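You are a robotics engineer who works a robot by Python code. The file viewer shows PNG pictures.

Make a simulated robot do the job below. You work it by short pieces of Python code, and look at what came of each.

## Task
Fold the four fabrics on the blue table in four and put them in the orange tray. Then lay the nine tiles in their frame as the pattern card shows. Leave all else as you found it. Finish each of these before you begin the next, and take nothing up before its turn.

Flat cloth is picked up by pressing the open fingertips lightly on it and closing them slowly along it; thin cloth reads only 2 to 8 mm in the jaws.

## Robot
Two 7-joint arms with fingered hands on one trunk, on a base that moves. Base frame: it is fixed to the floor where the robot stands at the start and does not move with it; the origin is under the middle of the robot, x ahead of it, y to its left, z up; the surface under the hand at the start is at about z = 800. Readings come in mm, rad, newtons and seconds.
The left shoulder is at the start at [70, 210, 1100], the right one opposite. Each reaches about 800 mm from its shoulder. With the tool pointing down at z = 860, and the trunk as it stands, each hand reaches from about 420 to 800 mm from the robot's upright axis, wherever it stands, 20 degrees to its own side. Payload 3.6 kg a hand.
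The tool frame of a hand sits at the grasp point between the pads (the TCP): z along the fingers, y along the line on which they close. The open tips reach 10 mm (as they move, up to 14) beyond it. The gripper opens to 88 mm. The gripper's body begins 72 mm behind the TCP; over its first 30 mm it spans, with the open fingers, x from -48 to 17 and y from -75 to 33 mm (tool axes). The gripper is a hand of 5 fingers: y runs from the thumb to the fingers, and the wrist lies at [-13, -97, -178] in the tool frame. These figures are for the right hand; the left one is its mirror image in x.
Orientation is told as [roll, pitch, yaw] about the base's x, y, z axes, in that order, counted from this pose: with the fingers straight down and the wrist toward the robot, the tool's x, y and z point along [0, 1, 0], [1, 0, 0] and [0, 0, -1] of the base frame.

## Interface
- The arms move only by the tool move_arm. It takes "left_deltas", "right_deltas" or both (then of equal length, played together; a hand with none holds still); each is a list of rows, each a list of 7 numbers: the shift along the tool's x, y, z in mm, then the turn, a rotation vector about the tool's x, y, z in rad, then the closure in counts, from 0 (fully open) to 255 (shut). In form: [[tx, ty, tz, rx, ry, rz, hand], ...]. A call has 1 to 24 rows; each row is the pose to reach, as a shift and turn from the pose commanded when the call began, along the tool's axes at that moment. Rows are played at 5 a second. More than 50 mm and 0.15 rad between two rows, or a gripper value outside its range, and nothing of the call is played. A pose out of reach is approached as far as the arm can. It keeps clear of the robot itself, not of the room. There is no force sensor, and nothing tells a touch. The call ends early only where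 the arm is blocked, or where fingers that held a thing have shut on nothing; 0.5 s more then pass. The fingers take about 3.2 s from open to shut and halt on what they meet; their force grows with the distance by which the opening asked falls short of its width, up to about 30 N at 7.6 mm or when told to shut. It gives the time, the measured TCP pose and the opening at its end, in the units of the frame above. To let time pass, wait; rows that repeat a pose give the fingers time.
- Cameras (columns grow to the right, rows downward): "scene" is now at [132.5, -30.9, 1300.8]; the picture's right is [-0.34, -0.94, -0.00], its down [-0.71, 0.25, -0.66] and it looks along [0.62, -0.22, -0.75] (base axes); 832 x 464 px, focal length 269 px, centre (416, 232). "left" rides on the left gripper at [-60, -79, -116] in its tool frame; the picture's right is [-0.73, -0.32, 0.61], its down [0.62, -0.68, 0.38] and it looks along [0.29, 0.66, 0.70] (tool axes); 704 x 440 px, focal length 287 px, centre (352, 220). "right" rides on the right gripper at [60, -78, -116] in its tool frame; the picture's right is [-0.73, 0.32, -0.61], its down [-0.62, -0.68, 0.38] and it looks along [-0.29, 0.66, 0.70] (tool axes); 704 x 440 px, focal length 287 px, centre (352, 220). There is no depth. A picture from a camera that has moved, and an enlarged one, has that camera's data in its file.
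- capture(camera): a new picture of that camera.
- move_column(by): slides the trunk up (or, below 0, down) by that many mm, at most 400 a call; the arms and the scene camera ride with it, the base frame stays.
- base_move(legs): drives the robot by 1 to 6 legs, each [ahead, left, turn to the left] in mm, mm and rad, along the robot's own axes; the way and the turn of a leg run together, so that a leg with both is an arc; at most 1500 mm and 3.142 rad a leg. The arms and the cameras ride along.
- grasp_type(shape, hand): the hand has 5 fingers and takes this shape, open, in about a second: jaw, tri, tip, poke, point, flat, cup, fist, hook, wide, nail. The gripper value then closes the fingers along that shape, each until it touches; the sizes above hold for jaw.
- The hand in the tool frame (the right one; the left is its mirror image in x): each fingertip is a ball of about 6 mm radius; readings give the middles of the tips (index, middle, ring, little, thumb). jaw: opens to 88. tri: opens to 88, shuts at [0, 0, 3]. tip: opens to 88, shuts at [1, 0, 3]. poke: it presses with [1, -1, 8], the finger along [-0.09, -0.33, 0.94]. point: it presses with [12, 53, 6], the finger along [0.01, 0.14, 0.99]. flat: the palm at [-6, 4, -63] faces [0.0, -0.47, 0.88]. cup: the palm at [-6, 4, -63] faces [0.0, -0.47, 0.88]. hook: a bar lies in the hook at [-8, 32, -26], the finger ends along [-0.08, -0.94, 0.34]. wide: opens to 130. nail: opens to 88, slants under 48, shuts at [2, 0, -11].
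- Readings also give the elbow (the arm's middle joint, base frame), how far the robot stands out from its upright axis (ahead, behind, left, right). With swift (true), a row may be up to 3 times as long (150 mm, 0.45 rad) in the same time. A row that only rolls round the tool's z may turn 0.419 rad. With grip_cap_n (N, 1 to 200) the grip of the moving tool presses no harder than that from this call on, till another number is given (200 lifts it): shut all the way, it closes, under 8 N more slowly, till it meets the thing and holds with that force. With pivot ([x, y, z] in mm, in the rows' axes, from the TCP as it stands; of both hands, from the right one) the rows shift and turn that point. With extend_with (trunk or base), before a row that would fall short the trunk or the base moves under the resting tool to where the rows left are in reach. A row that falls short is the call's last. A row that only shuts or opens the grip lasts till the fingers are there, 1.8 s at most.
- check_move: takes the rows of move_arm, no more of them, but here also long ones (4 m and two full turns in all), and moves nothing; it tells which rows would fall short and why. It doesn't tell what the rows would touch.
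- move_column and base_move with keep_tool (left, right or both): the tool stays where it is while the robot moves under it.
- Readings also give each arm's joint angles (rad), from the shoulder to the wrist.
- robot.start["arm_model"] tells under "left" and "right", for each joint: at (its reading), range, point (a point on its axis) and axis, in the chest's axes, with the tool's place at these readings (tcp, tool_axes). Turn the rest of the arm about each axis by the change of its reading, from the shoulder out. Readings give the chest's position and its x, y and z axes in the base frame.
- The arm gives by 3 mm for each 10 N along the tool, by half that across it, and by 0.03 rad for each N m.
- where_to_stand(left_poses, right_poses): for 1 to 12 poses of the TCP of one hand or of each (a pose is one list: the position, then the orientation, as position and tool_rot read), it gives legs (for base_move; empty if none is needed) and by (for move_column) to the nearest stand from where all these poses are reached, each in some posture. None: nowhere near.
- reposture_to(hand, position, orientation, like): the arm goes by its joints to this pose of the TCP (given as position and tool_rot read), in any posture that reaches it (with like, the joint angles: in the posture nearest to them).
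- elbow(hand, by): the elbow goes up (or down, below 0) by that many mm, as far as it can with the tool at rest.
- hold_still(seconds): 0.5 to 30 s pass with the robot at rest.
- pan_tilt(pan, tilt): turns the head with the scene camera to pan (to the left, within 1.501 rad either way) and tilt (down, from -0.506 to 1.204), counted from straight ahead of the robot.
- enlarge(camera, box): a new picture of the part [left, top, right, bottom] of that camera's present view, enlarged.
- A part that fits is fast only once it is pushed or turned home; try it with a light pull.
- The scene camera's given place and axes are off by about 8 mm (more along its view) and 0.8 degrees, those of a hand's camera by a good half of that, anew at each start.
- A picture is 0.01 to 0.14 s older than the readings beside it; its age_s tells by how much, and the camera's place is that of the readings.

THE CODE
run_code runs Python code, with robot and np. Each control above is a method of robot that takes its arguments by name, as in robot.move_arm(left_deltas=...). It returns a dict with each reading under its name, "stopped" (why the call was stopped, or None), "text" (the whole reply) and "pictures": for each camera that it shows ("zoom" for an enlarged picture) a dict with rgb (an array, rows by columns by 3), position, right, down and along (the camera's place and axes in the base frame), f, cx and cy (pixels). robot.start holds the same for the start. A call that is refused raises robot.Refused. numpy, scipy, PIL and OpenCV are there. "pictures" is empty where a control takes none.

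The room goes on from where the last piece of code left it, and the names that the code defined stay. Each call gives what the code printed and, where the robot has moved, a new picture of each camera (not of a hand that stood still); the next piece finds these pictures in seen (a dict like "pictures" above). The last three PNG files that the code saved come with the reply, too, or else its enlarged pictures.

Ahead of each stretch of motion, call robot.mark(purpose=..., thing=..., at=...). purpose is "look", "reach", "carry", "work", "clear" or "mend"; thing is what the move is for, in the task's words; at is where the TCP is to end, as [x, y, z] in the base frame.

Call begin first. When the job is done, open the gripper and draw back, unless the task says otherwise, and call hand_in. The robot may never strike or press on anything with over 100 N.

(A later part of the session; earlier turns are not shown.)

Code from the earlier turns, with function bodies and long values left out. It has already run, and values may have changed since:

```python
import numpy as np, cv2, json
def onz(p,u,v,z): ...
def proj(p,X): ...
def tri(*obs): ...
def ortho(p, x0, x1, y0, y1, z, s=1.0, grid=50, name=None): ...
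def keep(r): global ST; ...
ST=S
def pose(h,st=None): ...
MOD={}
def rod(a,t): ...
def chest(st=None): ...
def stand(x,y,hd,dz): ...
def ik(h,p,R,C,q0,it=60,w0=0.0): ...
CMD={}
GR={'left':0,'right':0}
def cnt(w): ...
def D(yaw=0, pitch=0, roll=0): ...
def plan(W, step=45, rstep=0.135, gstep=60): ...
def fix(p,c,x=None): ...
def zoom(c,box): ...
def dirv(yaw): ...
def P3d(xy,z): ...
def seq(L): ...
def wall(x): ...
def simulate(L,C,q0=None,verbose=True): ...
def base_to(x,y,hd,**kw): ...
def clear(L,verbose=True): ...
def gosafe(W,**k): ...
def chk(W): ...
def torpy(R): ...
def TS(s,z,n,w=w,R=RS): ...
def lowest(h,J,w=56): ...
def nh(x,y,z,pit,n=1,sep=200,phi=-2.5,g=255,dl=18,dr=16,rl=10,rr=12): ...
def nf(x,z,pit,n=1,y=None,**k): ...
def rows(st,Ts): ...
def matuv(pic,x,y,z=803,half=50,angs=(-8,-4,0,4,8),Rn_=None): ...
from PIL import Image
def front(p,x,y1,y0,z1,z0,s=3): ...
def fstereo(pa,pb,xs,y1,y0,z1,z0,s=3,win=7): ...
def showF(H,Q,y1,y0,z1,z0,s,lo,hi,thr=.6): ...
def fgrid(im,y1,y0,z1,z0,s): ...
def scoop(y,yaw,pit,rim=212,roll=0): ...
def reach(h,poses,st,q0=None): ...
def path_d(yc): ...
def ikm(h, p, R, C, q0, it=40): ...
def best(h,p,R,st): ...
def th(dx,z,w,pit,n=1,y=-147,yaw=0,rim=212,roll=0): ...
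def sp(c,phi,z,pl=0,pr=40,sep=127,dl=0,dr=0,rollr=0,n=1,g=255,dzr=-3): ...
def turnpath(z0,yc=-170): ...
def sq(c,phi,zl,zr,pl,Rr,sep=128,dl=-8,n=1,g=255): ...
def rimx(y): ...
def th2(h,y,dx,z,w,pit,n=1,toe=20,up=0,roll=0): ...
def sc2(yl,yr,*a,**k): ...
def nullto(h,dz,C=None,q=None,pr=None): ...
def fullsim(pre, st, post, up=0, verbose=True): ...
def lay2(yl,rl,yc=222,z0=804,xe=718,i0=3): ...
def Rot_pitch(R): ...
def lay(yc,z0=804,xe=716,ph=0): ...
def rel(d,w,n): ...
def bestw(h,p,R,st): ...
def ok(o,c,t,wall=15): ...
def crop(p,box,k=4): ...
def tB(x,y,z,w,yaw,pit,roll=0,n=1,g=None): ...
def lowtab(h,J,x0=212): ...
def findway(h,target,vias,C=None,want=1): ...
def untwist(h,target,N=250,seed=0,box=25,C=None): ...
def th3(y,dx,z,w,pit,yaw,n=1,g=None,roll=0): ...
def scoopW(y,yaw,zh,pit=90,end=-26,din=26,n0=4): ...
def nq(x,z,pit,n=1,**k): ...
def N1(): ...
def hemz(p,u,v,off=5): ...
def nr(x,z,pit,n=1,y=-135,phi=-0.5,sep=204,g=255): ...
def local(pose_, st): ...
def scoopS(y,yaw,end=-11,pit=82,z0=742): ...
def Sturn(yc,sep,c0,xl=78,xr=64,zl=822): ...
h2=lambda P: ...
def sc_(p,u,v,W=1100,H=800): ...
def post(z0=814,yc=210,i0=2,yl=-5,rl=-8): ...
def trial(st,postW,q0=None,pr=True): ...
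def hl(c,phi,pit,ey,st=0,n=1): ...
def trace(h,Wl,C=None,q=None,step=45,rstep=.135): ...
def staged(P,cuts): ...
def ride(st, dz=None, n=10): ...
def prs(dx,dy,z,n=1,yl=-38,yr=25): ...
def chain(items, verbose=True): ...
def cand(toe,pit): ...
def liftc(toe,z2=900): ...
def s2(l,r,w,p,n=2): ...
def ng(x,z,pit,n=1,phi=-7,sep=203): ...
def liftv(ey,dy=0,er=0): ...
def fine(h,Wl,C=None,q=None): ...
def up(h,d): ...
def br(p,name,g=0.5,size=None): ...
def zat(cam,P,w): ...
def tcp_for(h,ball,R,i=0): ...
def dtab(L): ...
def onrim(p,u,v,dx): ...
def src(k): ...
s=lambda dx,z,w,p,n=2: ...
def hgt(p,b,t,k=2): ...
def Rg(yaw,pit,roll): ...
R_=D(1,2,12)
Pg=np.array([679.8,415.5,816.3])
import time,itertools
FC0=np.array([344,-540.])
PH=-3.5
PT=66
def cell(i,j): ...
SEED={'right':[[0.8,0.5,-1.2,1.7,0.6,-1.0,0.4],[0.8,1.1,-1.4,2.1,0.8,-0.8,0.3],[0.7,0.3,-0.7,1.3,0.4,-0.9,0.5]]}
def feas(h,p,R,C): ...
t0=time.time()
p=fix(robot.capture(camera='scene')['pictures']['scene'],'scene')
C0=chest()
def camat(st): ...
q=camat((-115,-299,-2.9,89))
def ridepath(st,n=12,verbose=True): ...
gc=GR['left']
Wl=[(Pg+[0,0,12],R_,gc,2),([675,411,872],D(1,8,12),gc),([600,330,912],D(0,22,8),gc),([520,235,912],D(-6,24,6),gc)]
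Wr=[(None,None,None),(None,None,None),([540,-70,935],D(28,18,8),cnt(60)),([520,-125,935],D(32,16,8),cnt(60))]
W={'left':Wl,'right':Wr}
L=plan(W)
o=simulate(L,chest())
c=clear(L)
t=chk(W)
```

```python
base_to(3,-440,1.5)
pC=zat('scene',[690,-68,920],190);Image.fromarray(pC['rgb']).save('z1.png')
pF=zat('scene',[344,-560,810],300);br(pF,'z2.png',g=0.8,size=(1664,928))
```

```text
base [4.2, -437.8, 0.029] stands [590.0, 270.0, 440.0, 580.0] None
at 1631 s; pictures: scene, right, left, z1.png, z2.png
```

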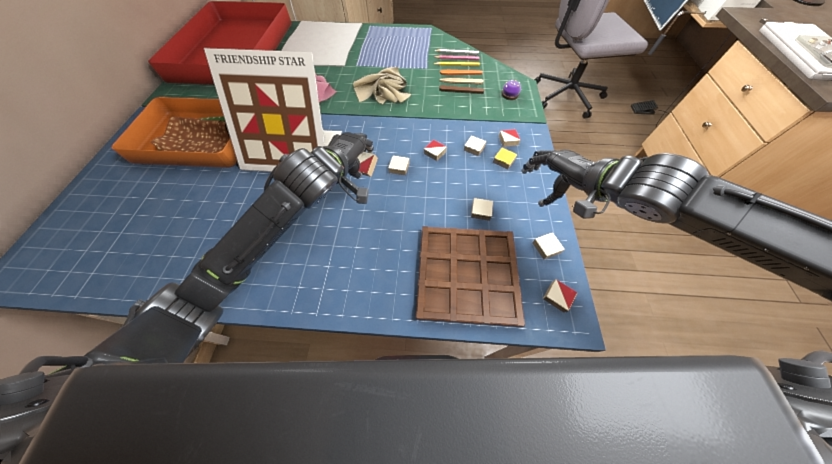

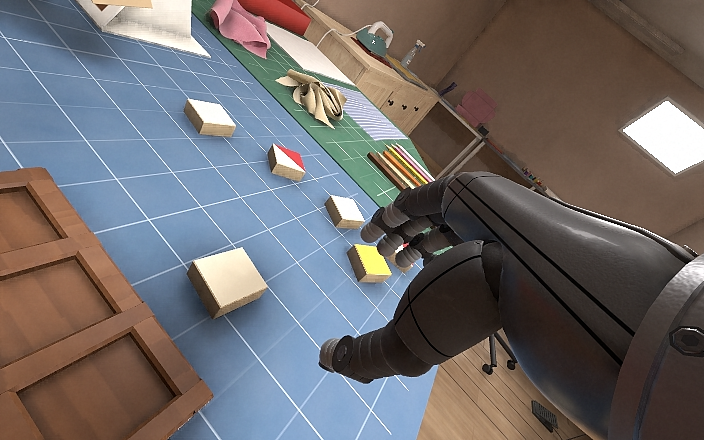

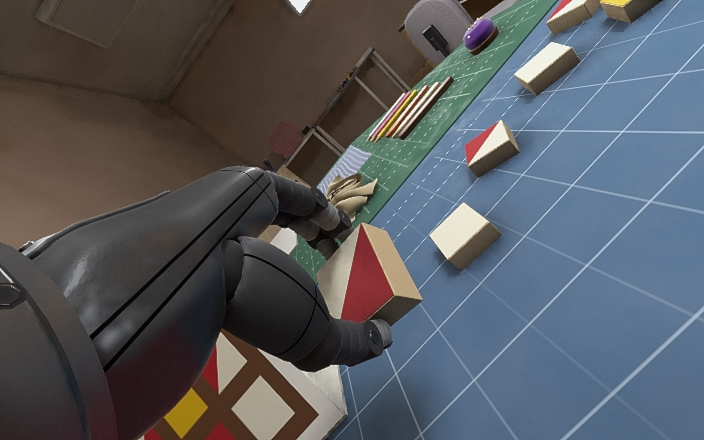

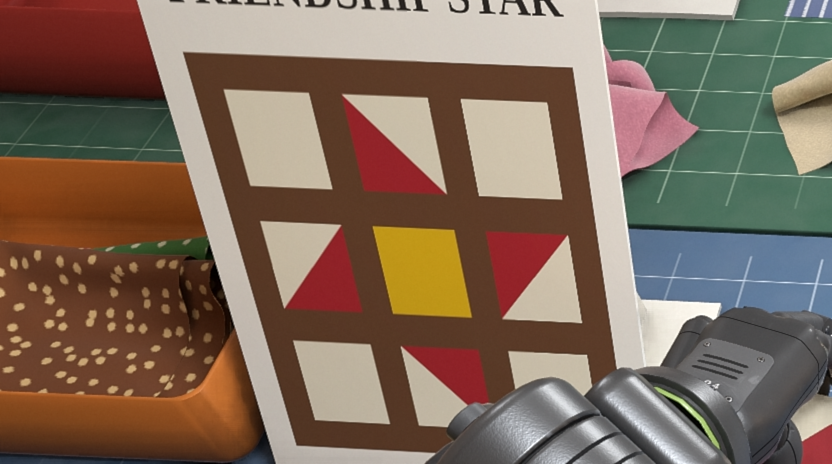

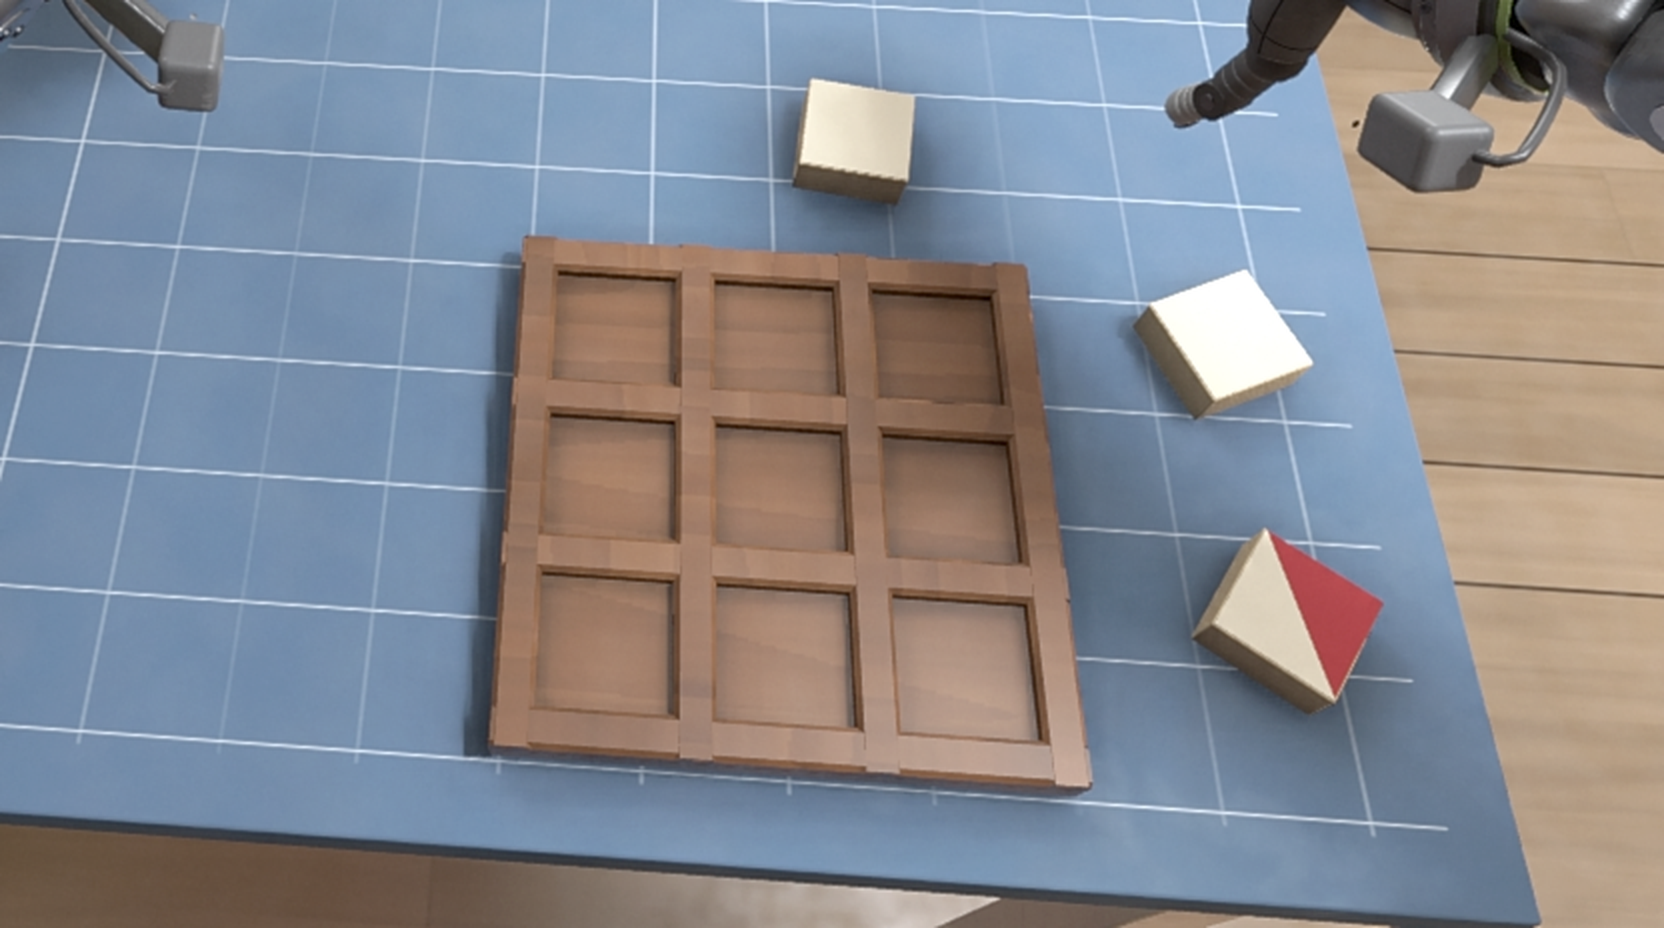

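```python
pR=zoom('right',[0,150,240,440]);br(pR,'z1.png',g=0.7,size=(1408,880))
pF=zoom('scene',[405,220,535,332]);br(pF,'z2.png',g=0.8,size=(1664,928))
ortho(pF,225,470,-665,-415,815,s=4,grid=20,name='o1.png');
```

```text
at 1631 s; pictures: z1.png, z2.png, o1.png
```

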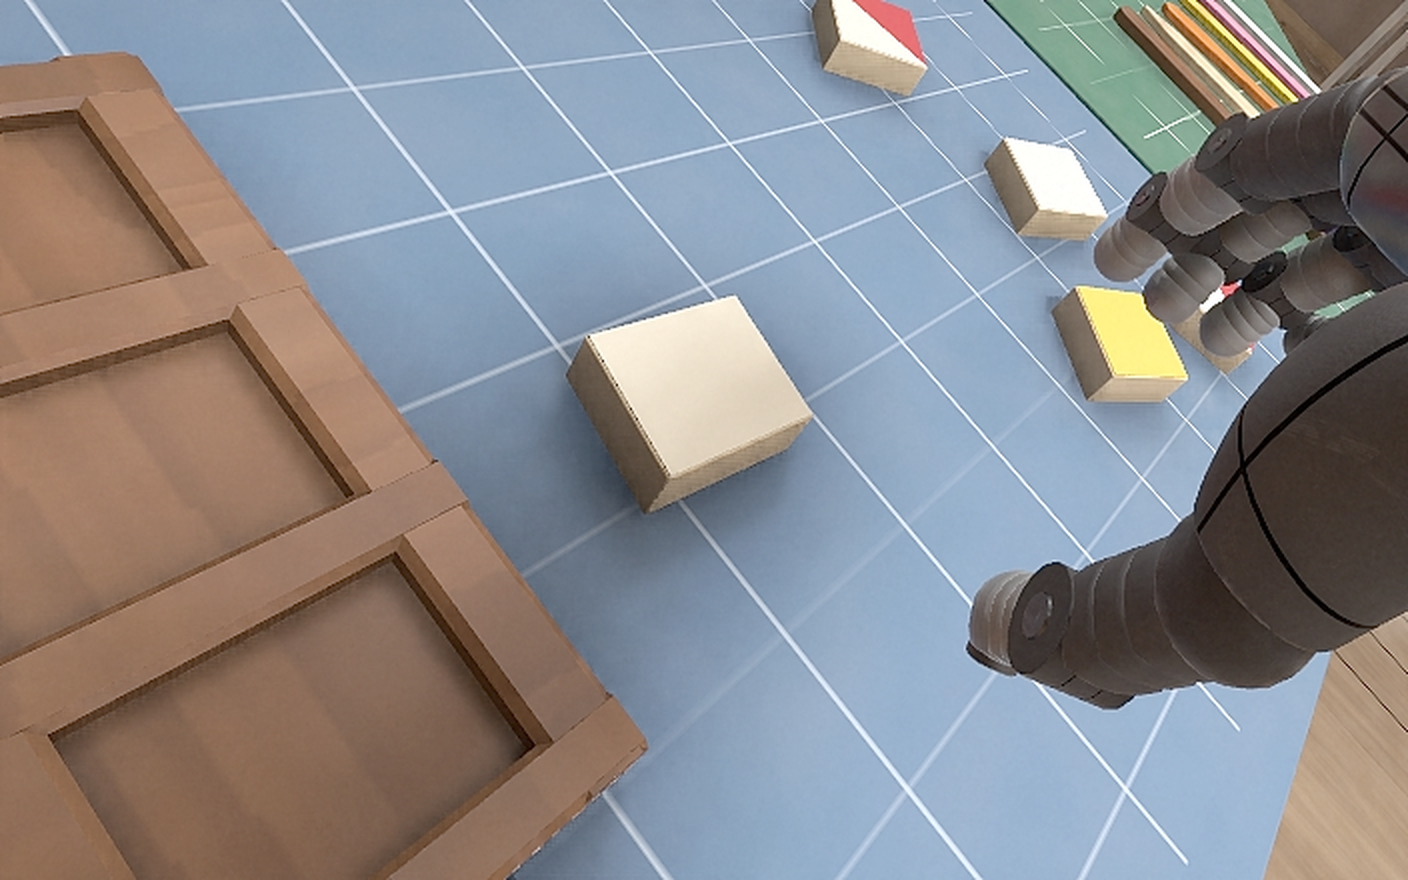

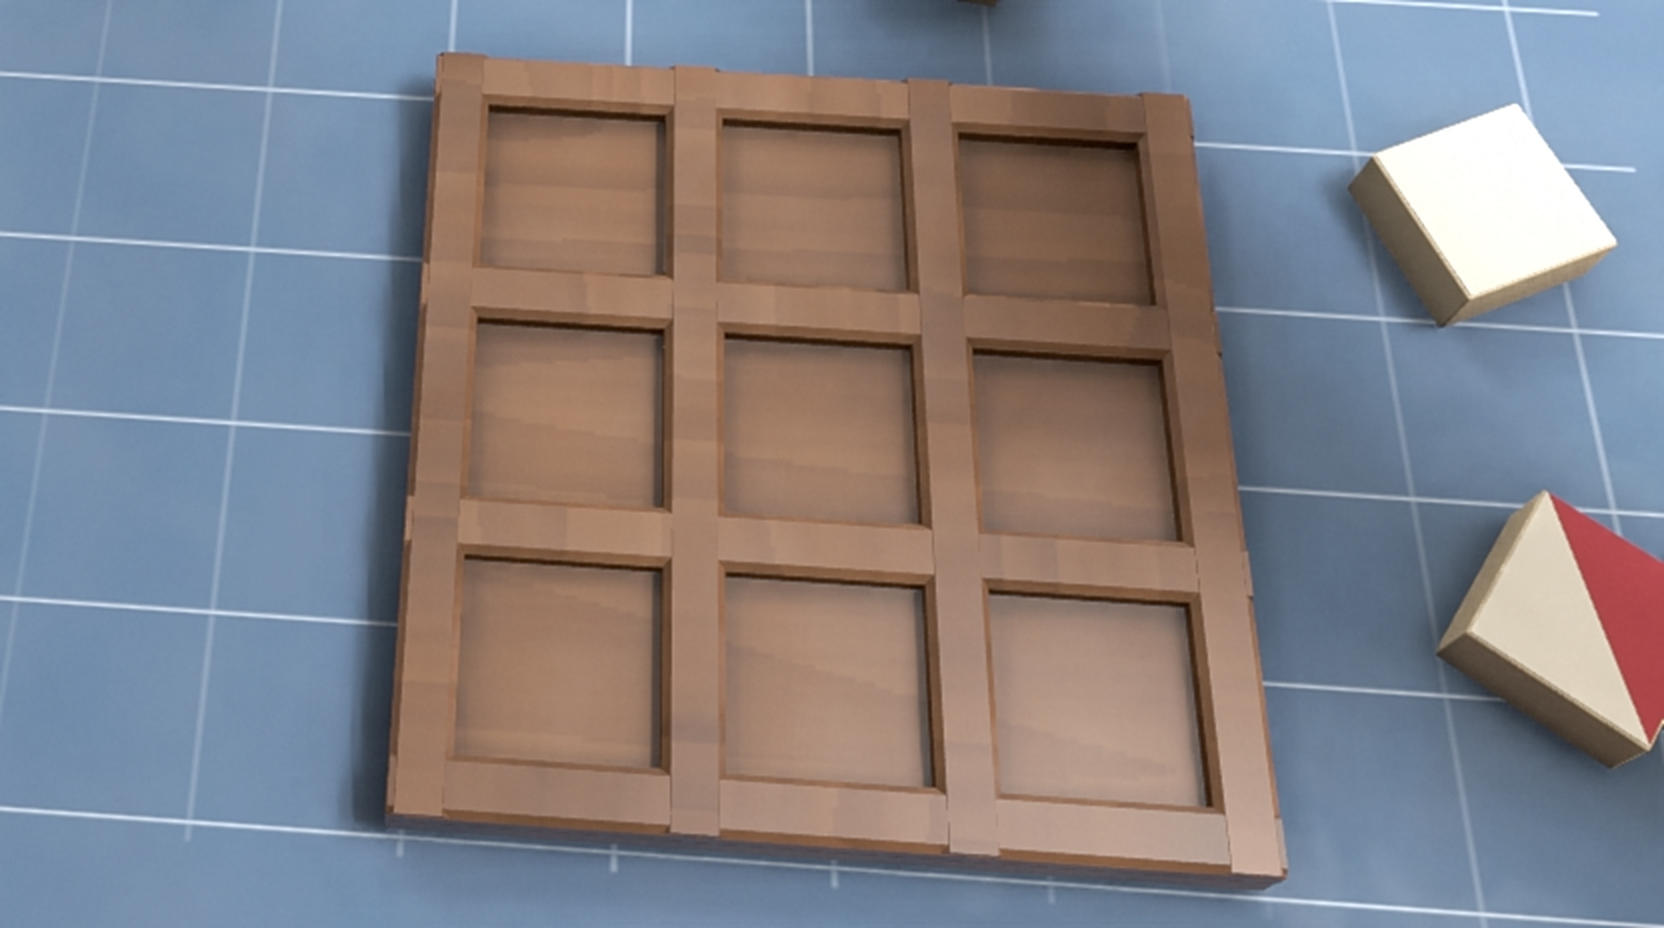

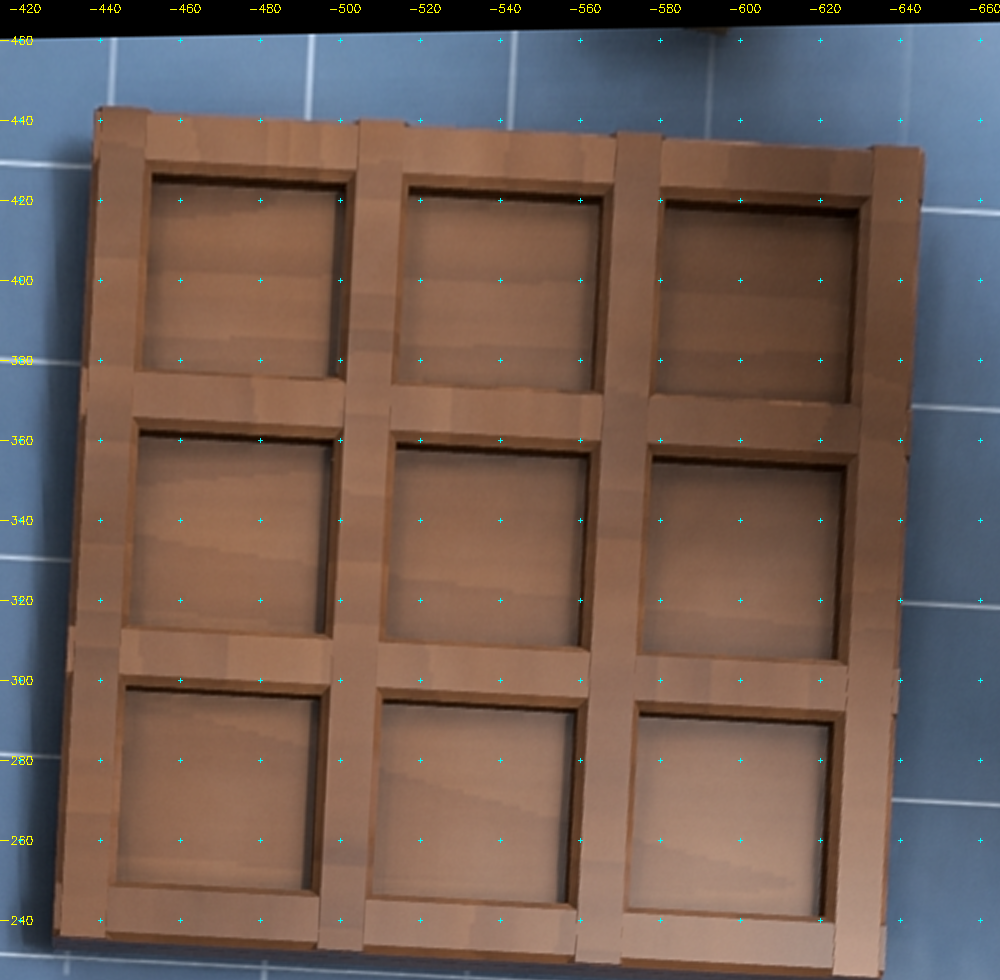

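```python
for n,r_,s_ in [('FR farleft top',(402,536),(951,120)),('FR farright top',(554,742),(1146,133)),('FC farleft top',(237,304),(716,108)),('FC farright top',(371,492),(909,121)),('FL farleft top',(87,96),(483,94)),('FL farright top',(209,266),(673,106)),('FR floor farleft',(392,563),(959,141)),('FC floor farleft',(228,330),(723,128)),('FR floor farright',(525,750),(1137,151)),('FC floor farright',(347,500),(900,138))]:
    X,e=tri((pR,r_[0]/2,r_[1]/2),(pF,s_[0]/2,s_[1]/2));print(n,X.round(1),e,'| right cam on z=814',onz(pR,r_[0]/2,r_[1]/2,814).round(1),'scene',onz(pF,s_[0]/2,s_[1]/2,814).round(1))
# the tile c3 as a height check
print(tri((pR,588/2,334/2),(pR,588/2,334/2)) if False else hgt(pR,(647,513),(668,477)))
```

```text
FR farleft top [ 421.2 -578.9  819. ] [0.5, 0.5] | right cam on z=814 [ 422.4 -577.5  814. ] scene [ 424.6 -580.1  814. ]
FR farright top [ 418.6 -631.3  818.9] [0.1, 0.1] | right cam on z=814 [ 420.2 -631.   814. ] scene [ 421.4 -633.1  814. ]
FC farleft top [ 424.4 -515.   818.9] [0.1, 0.1] | right cam on z=814 [ 426.1 -512.   814. ] scene [ 427.3 -515.8  814. ]
FC farright top [ 421.5 -567.4  818.6] [0.0, 0.0] | right cam on z=814 [ 423.1 -565.7  814. ] scene [ 424.1 -568.6  814. ]
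FL farleft top [ 427.6 -451.3  819.1] [0.1, 0.1] | right cam on z=814 [ 429.4 -446.8  814. ] scene [ 430.7 -451.5  814. ]
FL farright top [ 425.1 -503.4  818.3] [0.1, 0.1] | right cam on z=814 [ 426.6 -500.5  814. ] scene [ 427.7 -503.9  814. ]
FR floor farleft [ 418.1 -581.6  814. ] [0.1, 0.1] | right cam on z=814 [ 418.3 -581.5  814. ] scene [ 418.1 -581.6  814. ]
FC floor farleft [ 421.7 -517.4  813.4] [0.3, 0.3] | right cam on z=814 [ 421.8 -517.6  814. ] scene [ 421.  -517.3  814. ]
FR floor farright [ 414.7 -628.7  816.5] [0.3, 0.3] | right cam on z=814 [ 415.8 -628.4  814. ] scene [ 415.8 -629.8  814. ]
FC floor farright [ 418.5 -565.3  814.9] [0.3, 0.3] | right cam on z=814 [ 419.1 -564.8  814. ] scene [ 418.7 -565.6  814. ]
(array([ 470.8, -600.8,  800. ]), array([ 470.5, -600. ,  818.6]))
at 1631 s; pictures: none, as the robot has not moved
```

```python
PH=-2.86;PT=64.0;FC0=np.array([333.0,-536.7]);ZF=813.5;ZR=819
Rz=lambda a:rod([0,0,1],np.radians(a))
SQ=np.array([[1,1,0],[1,-1,0],[-1,-1,0],[-1,1,0.]])
TH={}
def settile(h,c,yaw):   # top centre and yaw of the tile that the hand now holds
    p_,R=pose(h);TH[h]=(R.T@(np.array(c,float)-p_),R.T@Rz(yaw))
def tilenow(h):
    p_,R=pose(h);return p_+R@TH[h][0],R@TH[h][1]
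def toolfor(h,c,yaw):
    R=Rz(yaw)@TH[h][1].T;return np.array(c,float)-R@TH[h][0],R
def draw(p,items,name,k=2,g=0.7):
    im=p['rgb'].astype(float);im=(255*np.clip(im/np.percentile(im,99.7),0,1)**g).astype(np.uint8)
    im=cv2.resize(im,None,fx=k,fy=k,interpolation=cv2.INTER_CUBIC)
    for X,col in items:
        uv=proj(p,X)*k
        for a in uv: cv2.circle(im,(int(round(a[0])),int(round(a[1]))),4,col,1,cv2.LINE_AA)
        for a,b in zip(uv,np.roll(uv,1,0)):
            for f in np.linspace(0,1,13)[1:-1]: cv2.circle(im,tuple(np.round(a+(b-a)*f).astype(int).tolist()),1,col,-1)
    if name: Image.fromarray(im).save(name)
    return im
def tile_items(c,Rt): return [(c+22.5*SQ@Rt.T,(0,255,0)),(c+(22.5*SQ-[0,0,19])@Rt.T,(0,255,255))]
def cell_items(cells=None): return [(P3d(cell(i,j),ZR)+26.15*SQ@Rz(PH).T,(255,255,0)) for i,j in (cells or itertools.product((1,0,-1),(1,0,-1)))]
Rg_=D(1,2,12);pg_=np.array([680.6,415.6,815.4])
TH['left']=(Rg_.T@(np.array([681.4,416,819])-pg_),Rg_.T@Rz(1))
pL=zoom('left',[290,200,450,345]);draw(pL,tile_items(*tilenow('left')),'z1.png')
draw(pF,cell_items(),'z2.png');
```

```text
at 1631 s; pictures: z1.png, z2.png
```

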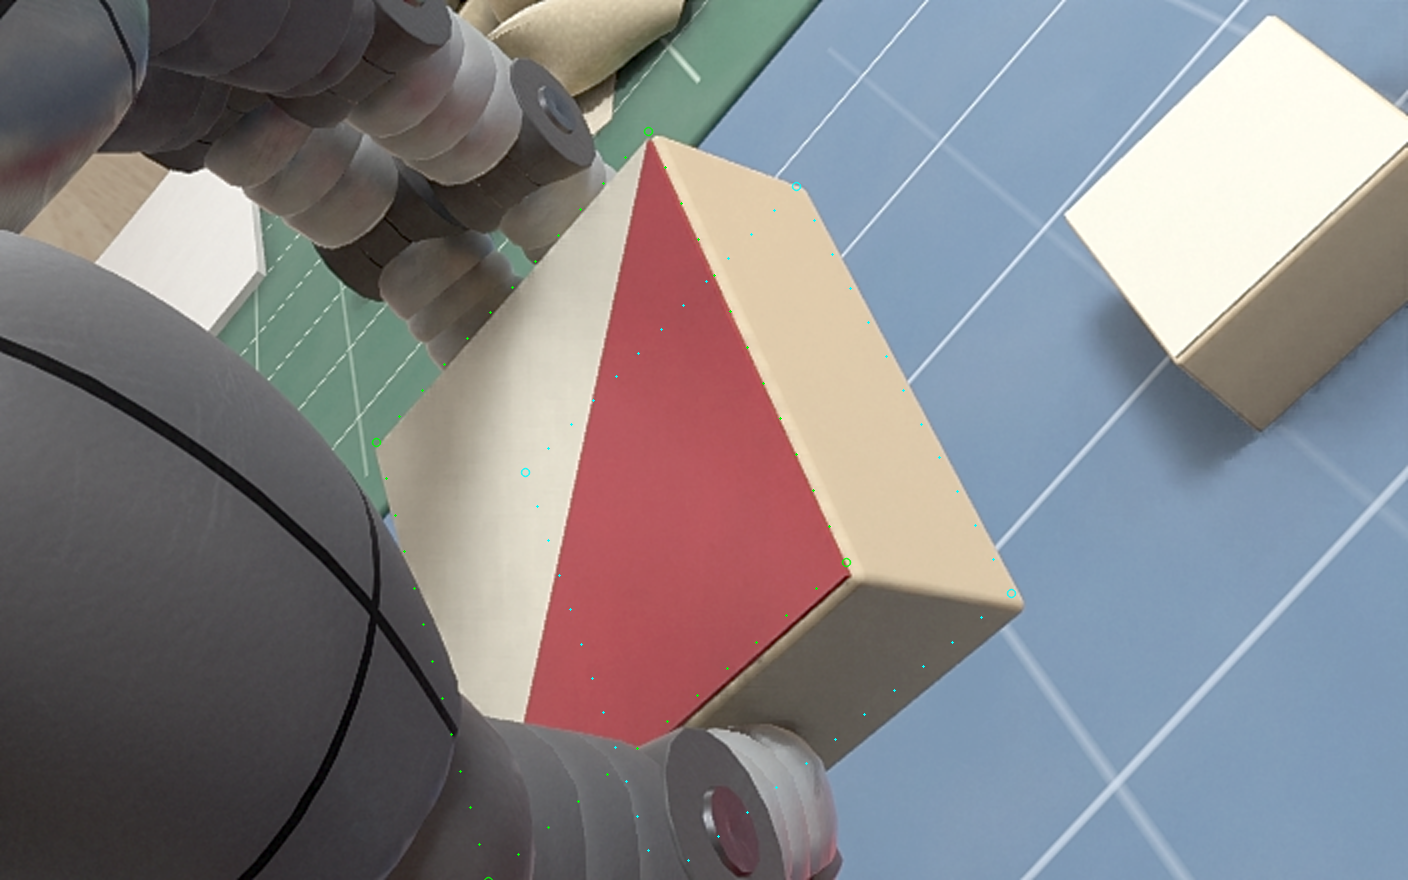

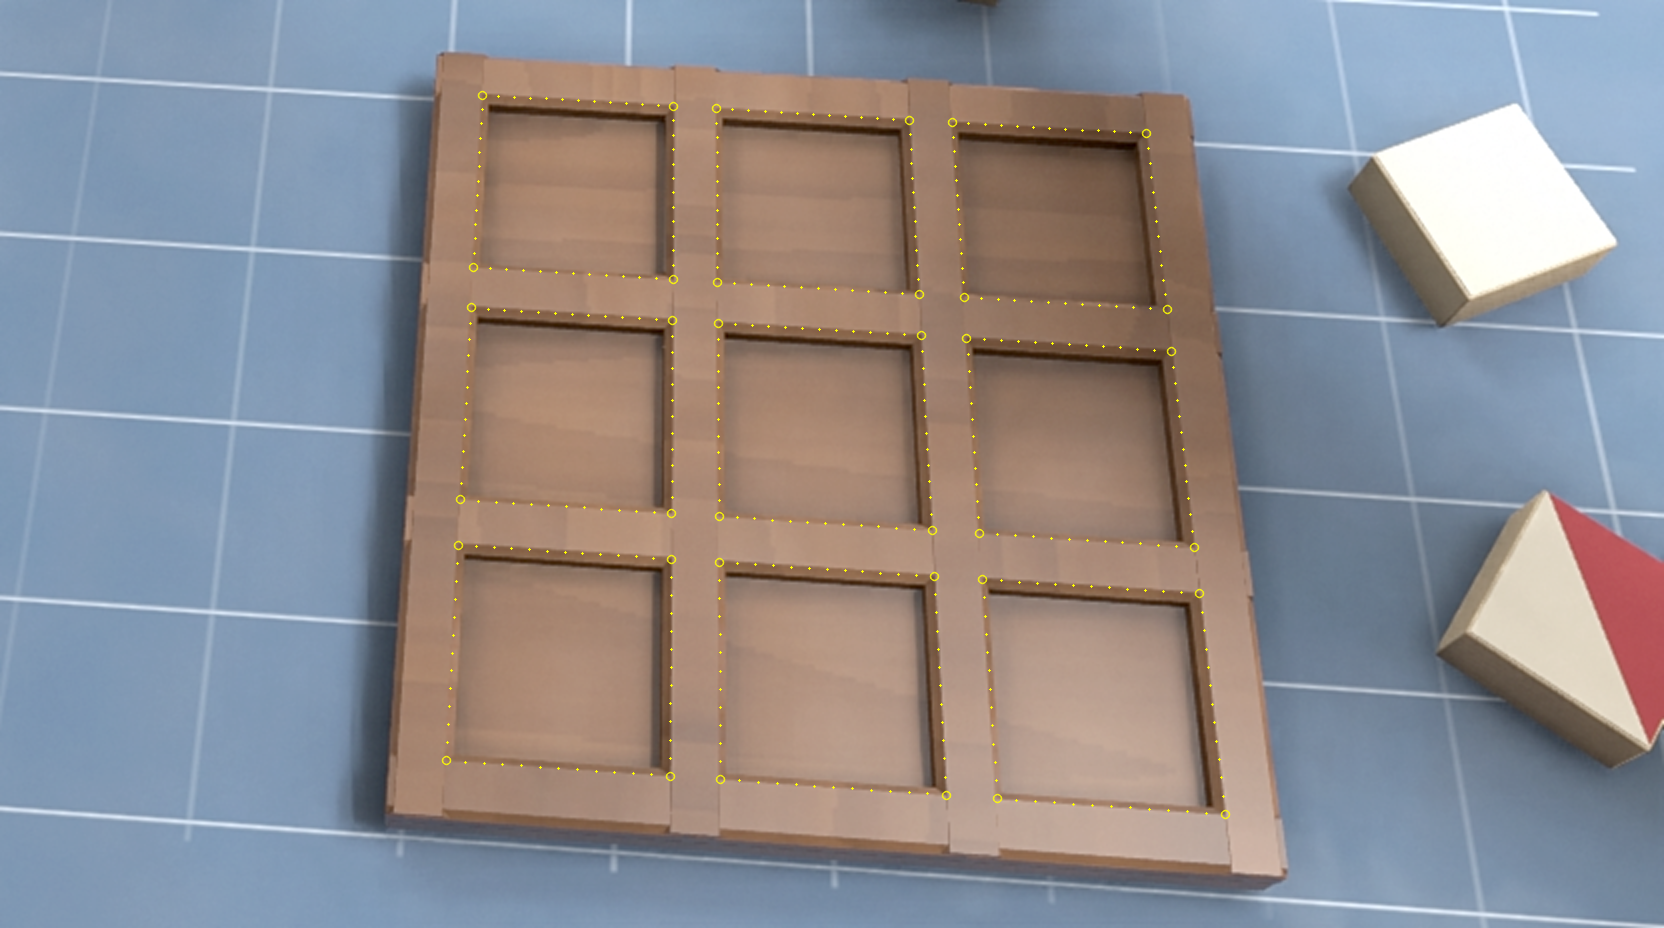

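```python
from scipy.ndimage import map_coordinates,gaussian_filter
from scipy.optimize import minimize
TH['left']=(TH['left'][0]+[0,-0.9,0],TH['left'][1])
def sqfit(p,c,yaw,z=819,half=22.2,rng=5,arng=6,d=0.7,sides=(0,1,2,3)):
    im=gaussian_filter(np.log(p['rgb'].astype(float)+25),(0.7,0.7,0));H_,W_=im.shape[:2]
    ts=np.linspace(-half+3,half-3,16);P=[];N=[]
    for s_ in sides:
        n=dirv(90*s_);t_=dirv(90*s_+90);P+=[n*half+t_*a for a in ts];N+=[n]*len(ts)
    P=np.array(P);N=np.array(N)
    def score(v,d):
        R=Rz(v[2]);X=P@R.T+[v[0],v[1],z];n=N@R.T;a=proj(p,X-d*n);b=proj(p,X+d*n)
        f=lambda u:np.stack([map_coordinates(im[...,k_],[u[:,1]-.5,u[:,0]-.5],order=1,mode='nearest') for k_ in range(3)],1)
        A,B=f(a),f(b);g_=np.minimum(np.linalg.norm(A-B,axis=1),0.7)*np.where(A[:,0]>B[:,0]-0.25,1,0.2);return g_.mean()
    best=max(((score((c[0]+dx,c[1]+dy,yaw+da),1.2),(c[0]+dx,c[1]+dy,yaw+da)) for dx in np.arange(-rng,rng+.1,1.25) for dy in np.arange(-rng,rng+.1,1.25) for da in np.arange(-arng,arng+.1,3)))
    r_=minimize(lambda v:-score(v,d)-0.5*score(v,0.35),best[1],method='Nelder-Mead',options=dict(initial_simplex=np.array(best[1])+np.vstack([np.zeros(3),np.diag([.7,.7,1.5])]),xatol=.03,fatol=1e-4))
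    return np.r_[r_.x,-r_.fun]
pF2=zat('scene',[344,-560,810],300)
TL={'c1':(634,-372,-10.5),'h1':(694,-470,-37),'c2':(713,-583,-29),'h2':(747,-685,7),'y':(666,-660,-33.5),'c3':(498,-582,-9.3)}
for n,cs in {'c4':[(1246,270),(1311,362),(1214,401),(1150,304)],'h3':[(1383,603),(1336,696),(1215,625),(1266,531)]}.items():
    X=np.array([onz(pF2,u/2,v/2,819) for u,v in cs]);c_=X.mean(0);d_=X[0]-c_;a=np.degrees(np.arctan2(d_[1],d_[0]));print(n,c_,a);TL[n]=(c_[0],c_[1],(a-45+45)%90-45)
ims=[]
for n,(x,y,a) in list(TL.items()):
    p_=zat('scene',[x,y,815],70);f=sqfit(p_,(x,y),a);TL[n]=tuple(f[:3]);print(n,f.round(2))
    im=draw(p_,tile_items(np.array([f[0],f[1],819]),Rz(f[2]))[:1],None,k=1,g=1);ims.append(im[:,200:632])
Image.fromarray(np.vstack([np.hstack(ims[:4]),np.hstack(ims[4:])])).save('z1.png')
```

```text
c4 [ 400.22 -720.56  819.  ] -24.182903980487904
h3 [ 286.92 -719.8   819.  ] -82.49789541705245
c1 [ 637.28 -374.99  -10.66    0.84]
h1 [ 696.   -472.86  -37.19    0.86]
c2 [ 714.93 -585.72  -29.      0.92]
h2 [ 749.04 -688.02    7.97    0.87]
y [ 667.4  -663.23  -34.29    0.94]
c3 [ 497.61 -583.17  -10.72    0.94]
c4 [ 400.68 -721.21   21.6     0.89]
h3 [ 287.25 -719.58  -36.94    0.91]
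at 1631 s; pictures: z1.png
```

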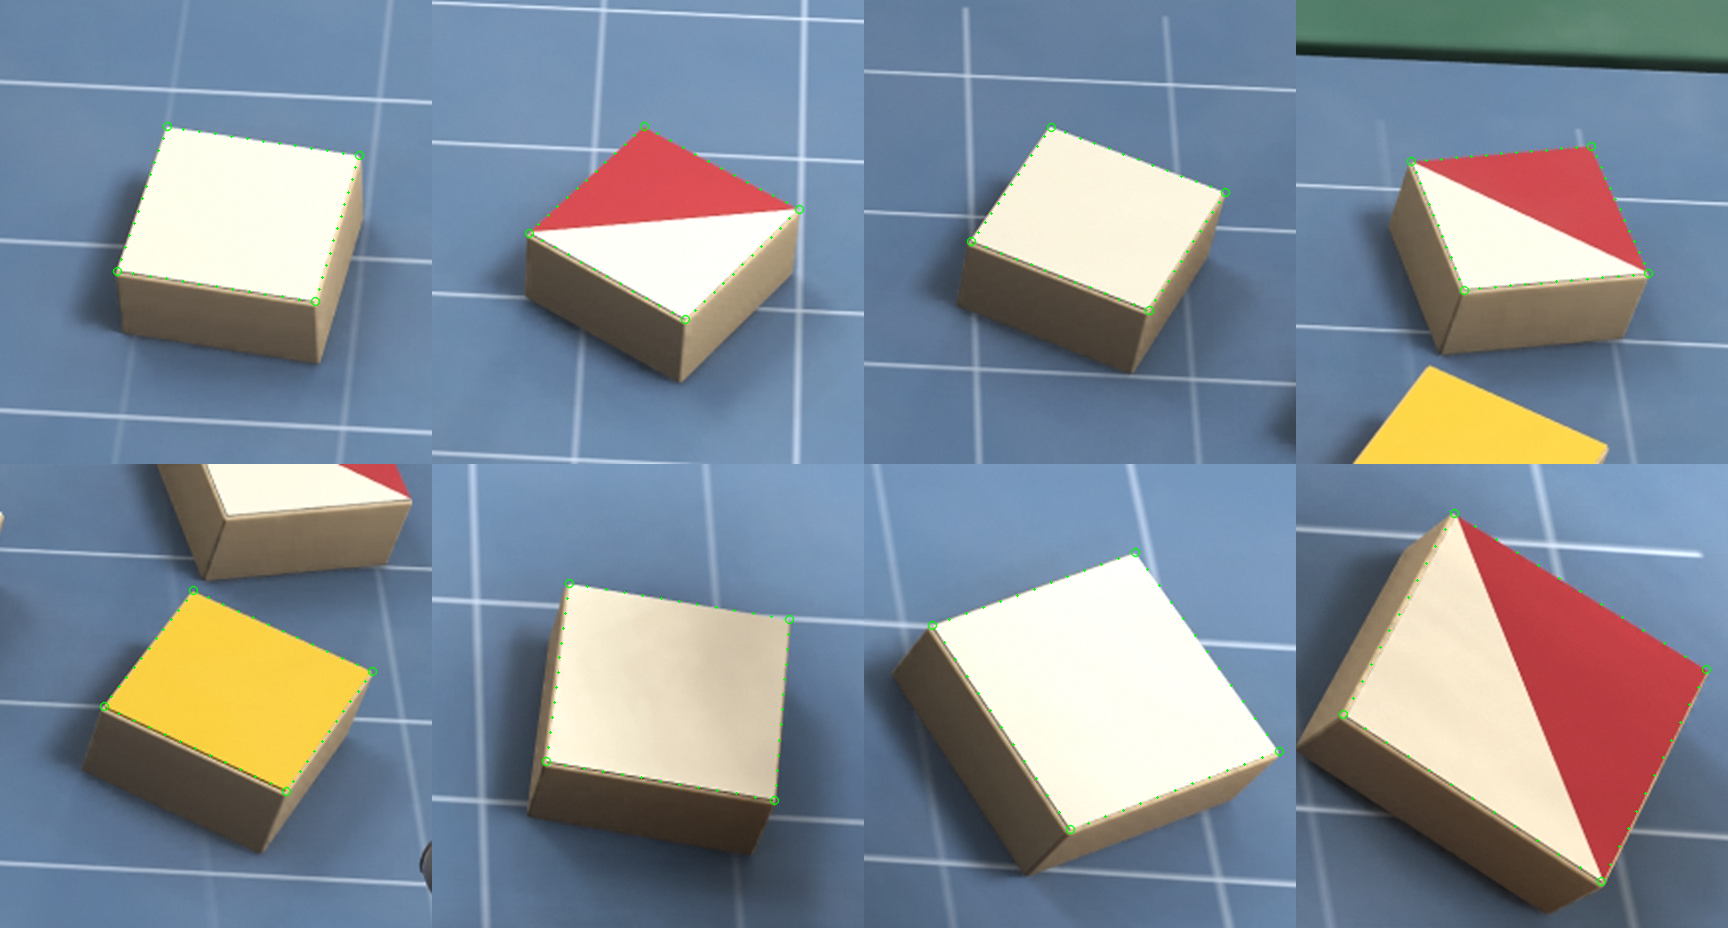

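```python
def segd(a,b,c,d):
    s_=np.linspace(0,1,9)[:,None];A=a+(b-a)*s_;B=c+(d-c)*s_;return np.linalg.norm(A[:,None]-B[None],axis=2).min()
def simall(items,C=None,q0=None,cmd=None,pr=True):
    old=dict(CMD);C=C or chest();q={h:np.array((q0 or {}).get(h,ST[h+'_joint angles'])) for h in CMD};CMD.update(cmd or {})
    try:
        L=plan(seq(items),step=25,rstep=.08);me={h:0 for h in L};mg={h:9 for h in L};q6={h:-9 for h in L};ed={h:999 for h in L};gap=999
        for i in range(len(L['left'])):
            P={}
            for h in L:
                p_,R,g_=L[h][i];q[h],e,pts=ik(h,p_,R,C,q[h],it=25);m=MOD[h]['rng'];me[h]=max(me[h],e);mg[h]=min(mg[h],np.minimum(q[h]-m[:,0],m[:,1]-q[h]).min());q6[h]=max(q6[h],q[h][5])
                ed[h]=min(ed[h],np.hypot(*(pts[3]-C[0])[:2]));P[h]=(pts[3],pts[5],p_)
            a,b=P['left'],P['right'];gap=min(gap,segd(a[0],a[1],b[0],b[1])-120,segd(a[0],a[1],b[1],b[2])-110,segd(b[0],b[1],a[1],a[2])-110)
        c=clear(L,False)
        if pr: print({h:('err %.0f mg %.2f q6max %.2f elb %.0f'%(me[h],mg[h],q6[h],ed[h]),q[h].round(1).tolist()) for h in L},'armgap',round(gap),'hands',c['hands'],'card',min(c[h]['card'] for h in L))
        good=max(me.values())<2 and gap>15 and c['hands']>15 and min(c[h]['card'] for h in L)>15
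        return good,q,{h:L[h][-1][:2] for h in L}
    finally: CMD.update(old)
ROLL={'left':-4,'right':4};GO=cnt(62);GC=cnt(34);GREL=cnt(51)
def Rpick(h,yaw): return D(yaw,2,ROLL[h])
def pickpose(h,n,yaw,dz=0,g=GO,k=1): return ([TL[n][0],TL[n][1],816.3+dz],Rpick(h,yaw),g,k)
def cellpose(h,ij,dz=0,g=GC,k=1,roll=None): return (P3d(cell(*ij),830+dz),D(PH+(90 if h=='right' else -90),2,ROLL[h] if roll is None else roll),g,k)
ORDER=[('left','h4',None,(1,0)),('right','h3',143.1,(0,1)),('left','h1',-37.2,(-1,0)),('right','y',-34.3,(0,0)),('left','c1',-10.7,(1,1)),('right','h2',8.0,(0,-1)),('left','c3',-100.7,(-1,1)),('right','c2',-29,(1,-1)),('right','c4',111.6,(-1,-1))]
bx,by,h_=ST['robot x, y, heading']
for dz in (62,35):
    C=stand(bx,by,h_,dz);print('dz',dz)
    for h,n,yaw,ij in ORDER[1:]:
        a=feas(h,[TL[n][0],TL[n][1],816.3],Rpick(h,yaw),C);b=feas(h,*cellpose(h,ij)[:2],C);b2=feas(h,*cellpose(h,ij,45)[:2],C)
        print(h,n,round(a[0],2),None if a[1] is None else a[1].round(1),round(b[0],2),round(b2[0],2),None if b[1] is None else b[1].round(1))
```

```text
dz 62
right h3 0.18 [ 1.6  1.3 -2.2  2.   2.  -1.2 -1.9] 0.31 0.23 [ 1.   0.9 -1.6  2.2  1.2 -0.8 -0.2]
left h1 -9 None 0.41 0.33 [ 1.2  0.3 -1.8  2.1  1.  -0.8  0.2]
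right y 0.33 [ 1.3  0.6 -1.8  1.3  0.7 -1.1  1.7] 0.27 0.19 [ 0.9  1.1 -1.4  2.2  1.4 -0.8 -0.5]
left c1 0.5 [ 1.1  0.4 -1.4  1.3  0.7 -0.9  0.9] 0.61 0.59 [ 1.2  0.5 -1.6  1.8  1.5 -0.8 -0.4]
right h2 0.16 [ 1.2  0.3 -1.1  0.4  1.3 -0.7 -0.2] 0.28 0.2 [ 0.8  1.3 -1.3  2.2  1.6 -0.8 -0.8]
left c3 0.33 [ 1.2 -0.1 -1.6  0.9  1.9 -1.  -1. ] 0.28 0.2 [ 1.1  0.6 -1.7  2.2  1.  -0.8  0.1]
right c2 0.33 [ 1.2  0.3 -1.5  0.9  0.6 -1.1  1.4] 0.51 0.44 [ 0.9  1.2 -1.4  2.   1.8 -0.9 -0.9]
right c4 0.25 [ 1.4  1.2 -1.9  1.7  2.2 -1.2 -1.7] 0.08 -9 [ 0.8  1.4 -1.4  2.4  1.4 -0.7 -0.6]
dz 35
right h3 0.14 [ 1.8  1.3 -2.4  2.1  2.  -1.3 -1.9] 0.26 0.19 [ 1.1  0.9 -1.6  2.3  1.3 -0.8 -0.2]
left h1 0.1 [ 1.3 -0.1 -1.3  0.4  1.4 -0.7 -0.3] 0.36 0.3 [ 1.3  0.3 -1.8  2.2  1.  -0.8  0.3]
right y 0.32 [ 1.5  0.6 -1.9  1.3  0.8 -1.1  1.7] 0.22 0.15 [ 1.   1.1 -1.5  2.3  1.5 -0.8 -0.4]
left c1 0.48 [ 1.2  0.4 -1.5  1.4  0.8 -0.9  1. ] 0.6 0.58 [ 1.3  0.5 -1.6  1.8  1.6 -0.8 -0.4]
right h2 0.32 [ 1.2  0.4 -1.   0.6  1.2 -0.8 -0. ] 0.23 0.17 [ 0.9  1.3 -1.4  2.3  1.7 -0.8 -0.7]
left c3 0.35 [ 1.3 -0.  -1.6  1.   1.9 -1.  -1. ] 0.23 0.16 [ 1.2  0.6 -1.7  2.3  1.1 -0.8  0.1]
right c2 0.34 [ 1.4  0.3 -1.7  1.   0.8 -1.1  1.5] 0.46 0.4 [ 1.   1.2 -1.4  2.1  1.8 -0.9 -0.8]
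right c4 0.23 [ 1.5  1.2 -2.   1.7  2.2 -1.2 -1.7] 0.02 -9 [ 0.8  1.4 -1.4  2.5  1.5 -0.7 -0.6]
at 1631 s; pictures: none, as the robot has not moved
```

```python
def over(h,ij,dz,k=1,g=GC):   # tool pose that puts the held tile dz above its seat in the cell
    Rt=tilenow(h)[1];a=TY[h];p_,R=toolfor(h,P3d(cell(*ij),ZF+19+dz),a);return (p_,R,g,k)
TY={'left':PH-90,'right':None}
C=stand(bx,by,h_,30);cmd={h:(CMD[h][0]-[0,0,32],CMD[h][1]) for h in CMD};print({h:cmd[h][0].round() for h in cmd})
a=over('left',(1,0),14)
P1=[{'left':([470,-420,885],D(-55,10,10),GC),'right':([400,-715,890],D(80,8,6),GO)},
    {'left':(a[0]+[4,14,26],a[1],GC),'right':([305,-722,872],D(130,3,4),GO)},
    {'left':a[:3]+(3,),'right':pickpose('right','h3',143.1,42,k=3)}]
simall(P1,C,cmd=cmd)
```

```text
{'left': array([ 547., -306.,  880.]), 'right': array([ 471., -658.,  902.])}
{'left': ('err 0 mg 0.14 q6max -1.13 elb 395', [0.8, 0.2, -1.2, 1.9, 0.9, -1.2, -0.3]), 'right': ('err 0 mg 0.03 q6max -0.47 elb 523', [2.0, 1.3, -2.4, 2.1, 2.1, -1.4, -1.9])} armgap 177 hands 114 card 124
at 1631 s; pictures: none, as the robot has not moved
```

```python
for dz in (30,62):
  C=stand(bx,by,h_,dz)
  for roll in (4,-6,-12,-18):
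    f=lambda p_,R:round(float(feas('right',p_,R,C)[0]),2)
    print(dz,roll,[f([287,-720,816+z],D(143,2,roll)) for z in(0,42)],[f(P3d(cell(0,1),830+z),D(87,2,roll)) for z in(0,40)])
  for roll in (-4,6,12):
    f=lambda p_,R:round(float(feas('left',p_,R,C)[0]),2)
    print(dz,'left h1',roll,[f([696,-473,816+z],D(-37,2,roll)) for z in(0,42)],[f(P3d(cell(-1,0),830+z),D(-93,2,roll)) for z in(0,40)])
```

```text
30 4 [0.13, 0.02] [0.25, 0.19]
30 -6 [0.14, 0.03] [0.14, 0.09]
30 -12 [0.16, 0.1] [0.09, 0.03]
30 -18 [0.22, 0.26] [0.04, -9.0]
30 left h1 -4 [0.15, 0.34] [0.35, 0.3]
30 left h1 6 [0.33, 0.39] [0.26, 0.21]
30 left h1 12 [0.34, 0.39] [0.22, 0.16]
62 4 [0.18, 0.1] [0.31, 0.24]
62 -6 [0.2, 0.12] [0.2, 0.13]
62 -12 [0.22, 0.13] [0.15, 0.07]
62 -18 [0.28, 0.22] [0.11, 0.03]
62 left h1 -4 [-9.0, 0.22] [0.41, 0.34]
62 left h1 6 [0.2, 0.35] [0.32, 0.25]
62 left h1 12 [0.28, 0.35] [0.28, 0.21]
at 1631 s; pictures: none, as the robot has not moved
```

```python
r=keep(robot.grasp_type(shape='tri',hand='right'));GR['right']=0
RL_={'h3':-4,'h1':10}
def pickpose(h,n,yaw,dz=0,g=GO,k=1): return ([TL[n][0],TL[n][1],816.3+dz],D(yaw,2,RL_.get(n,ROLL[h])),g,k)
a=over('left',(1,0),14)
P1=[{'left':([470,-420,895],D(-55,10,10),GC),'right':([400,-715,900],D(80,8,4),GO)},
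    {'left':(a[0]+[4,14,26],a[1],GC),'right':([305,-722,866],D(128,3,-2),GO)},
    {'left':a[:3]+(3,),'right':pickpose('right','h3',143.1,32,k=3)}]
def run(P,**kw):
    good,_,_=simall(P);W=seq(P);t=chk(W)
    if good and 'every row' in t: return gosafe(W,**kw)
    print('NOT RUN',t)
robot.mark(purpose='carry',thing='half-red tile, far middle cell',at=list(a[0]))
run(P1)
def lookcell(h,ij,name):
    c_,Rt=tilenow(h);p_=zat(h,c_-[0,0,19],230);draw(p_,tile_items(c_,Rt)+cell_items([ij]),name);print('tile',c_.round(1),'cell',cell(*ij).round(1));return p_
def looktile(h,n,name):
    x,y,a_=TL[n];p_=zat(h,[x,y,815],230);f=sqfit(p_,(x,y),a_,rng=3.75,arng=3);print(n,np.round(TL[n],1),'->',f.round(2));draw(p_,tile_items(np.array([f[0],f[1],819]),Rz(f[2])),name);return f
pL=lookcell('left',(1,0),'z1.png');f=looktile('right','h3','z2.png')
```

```text
{'left': ('err 0 mg 0.21 q6max -1.12 elb 391', [0.8, 0.3, -1.2, 1.9, 0.9, -1.1, -0.4]), 'right': ('err 0 mg 0.03 q6max -0.46 elb 522', [0.9, 1.4, -1.4, 2.1, 2.0, -1.4, -2.0])} armgap 191 hands 117 card 134
["left joints allow a turn about the tool's z of: [2.094, -1.047]", "right joints allow a turn about the tool's z of: [1.571, 0.0]"]
 left p=[ 397.6 -539.2  842.9] err=[ 1.07  0.77 -0.03] rerr=[-0.03  0.08  0.13] w=40.6 elb=[285.0, -163.0, 953.0] q=[ 0.78  0.26 -1.2   1.87  0.88 -1.15 -0.37]
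 right p=[ 288.3 -718.4  848. ] err=[ 1.05  1.18 -0.3 ] rerr=[-0.11  0.1   0.21] w=61.4 elb=[144.0, -941.0, 1118.0] q=[ 0.73  1.43 -1.15  2.1   1.95 -1.41 -1.95]
 t 1637.5 chest [5.4, -436.9, 1161.6] stands [430.0, 270.0, 320.0, 580.0] stopped: None
tile [ 398.  -539.1  846.5] cell [ 396.9 -539.9]
h3 [ 287.2 -719.6  -36.9] -> [ 289.   -721.47  -36.67    0.87]
at 1638 s; pictures: scene, right, left, z1.png, z2.png
```

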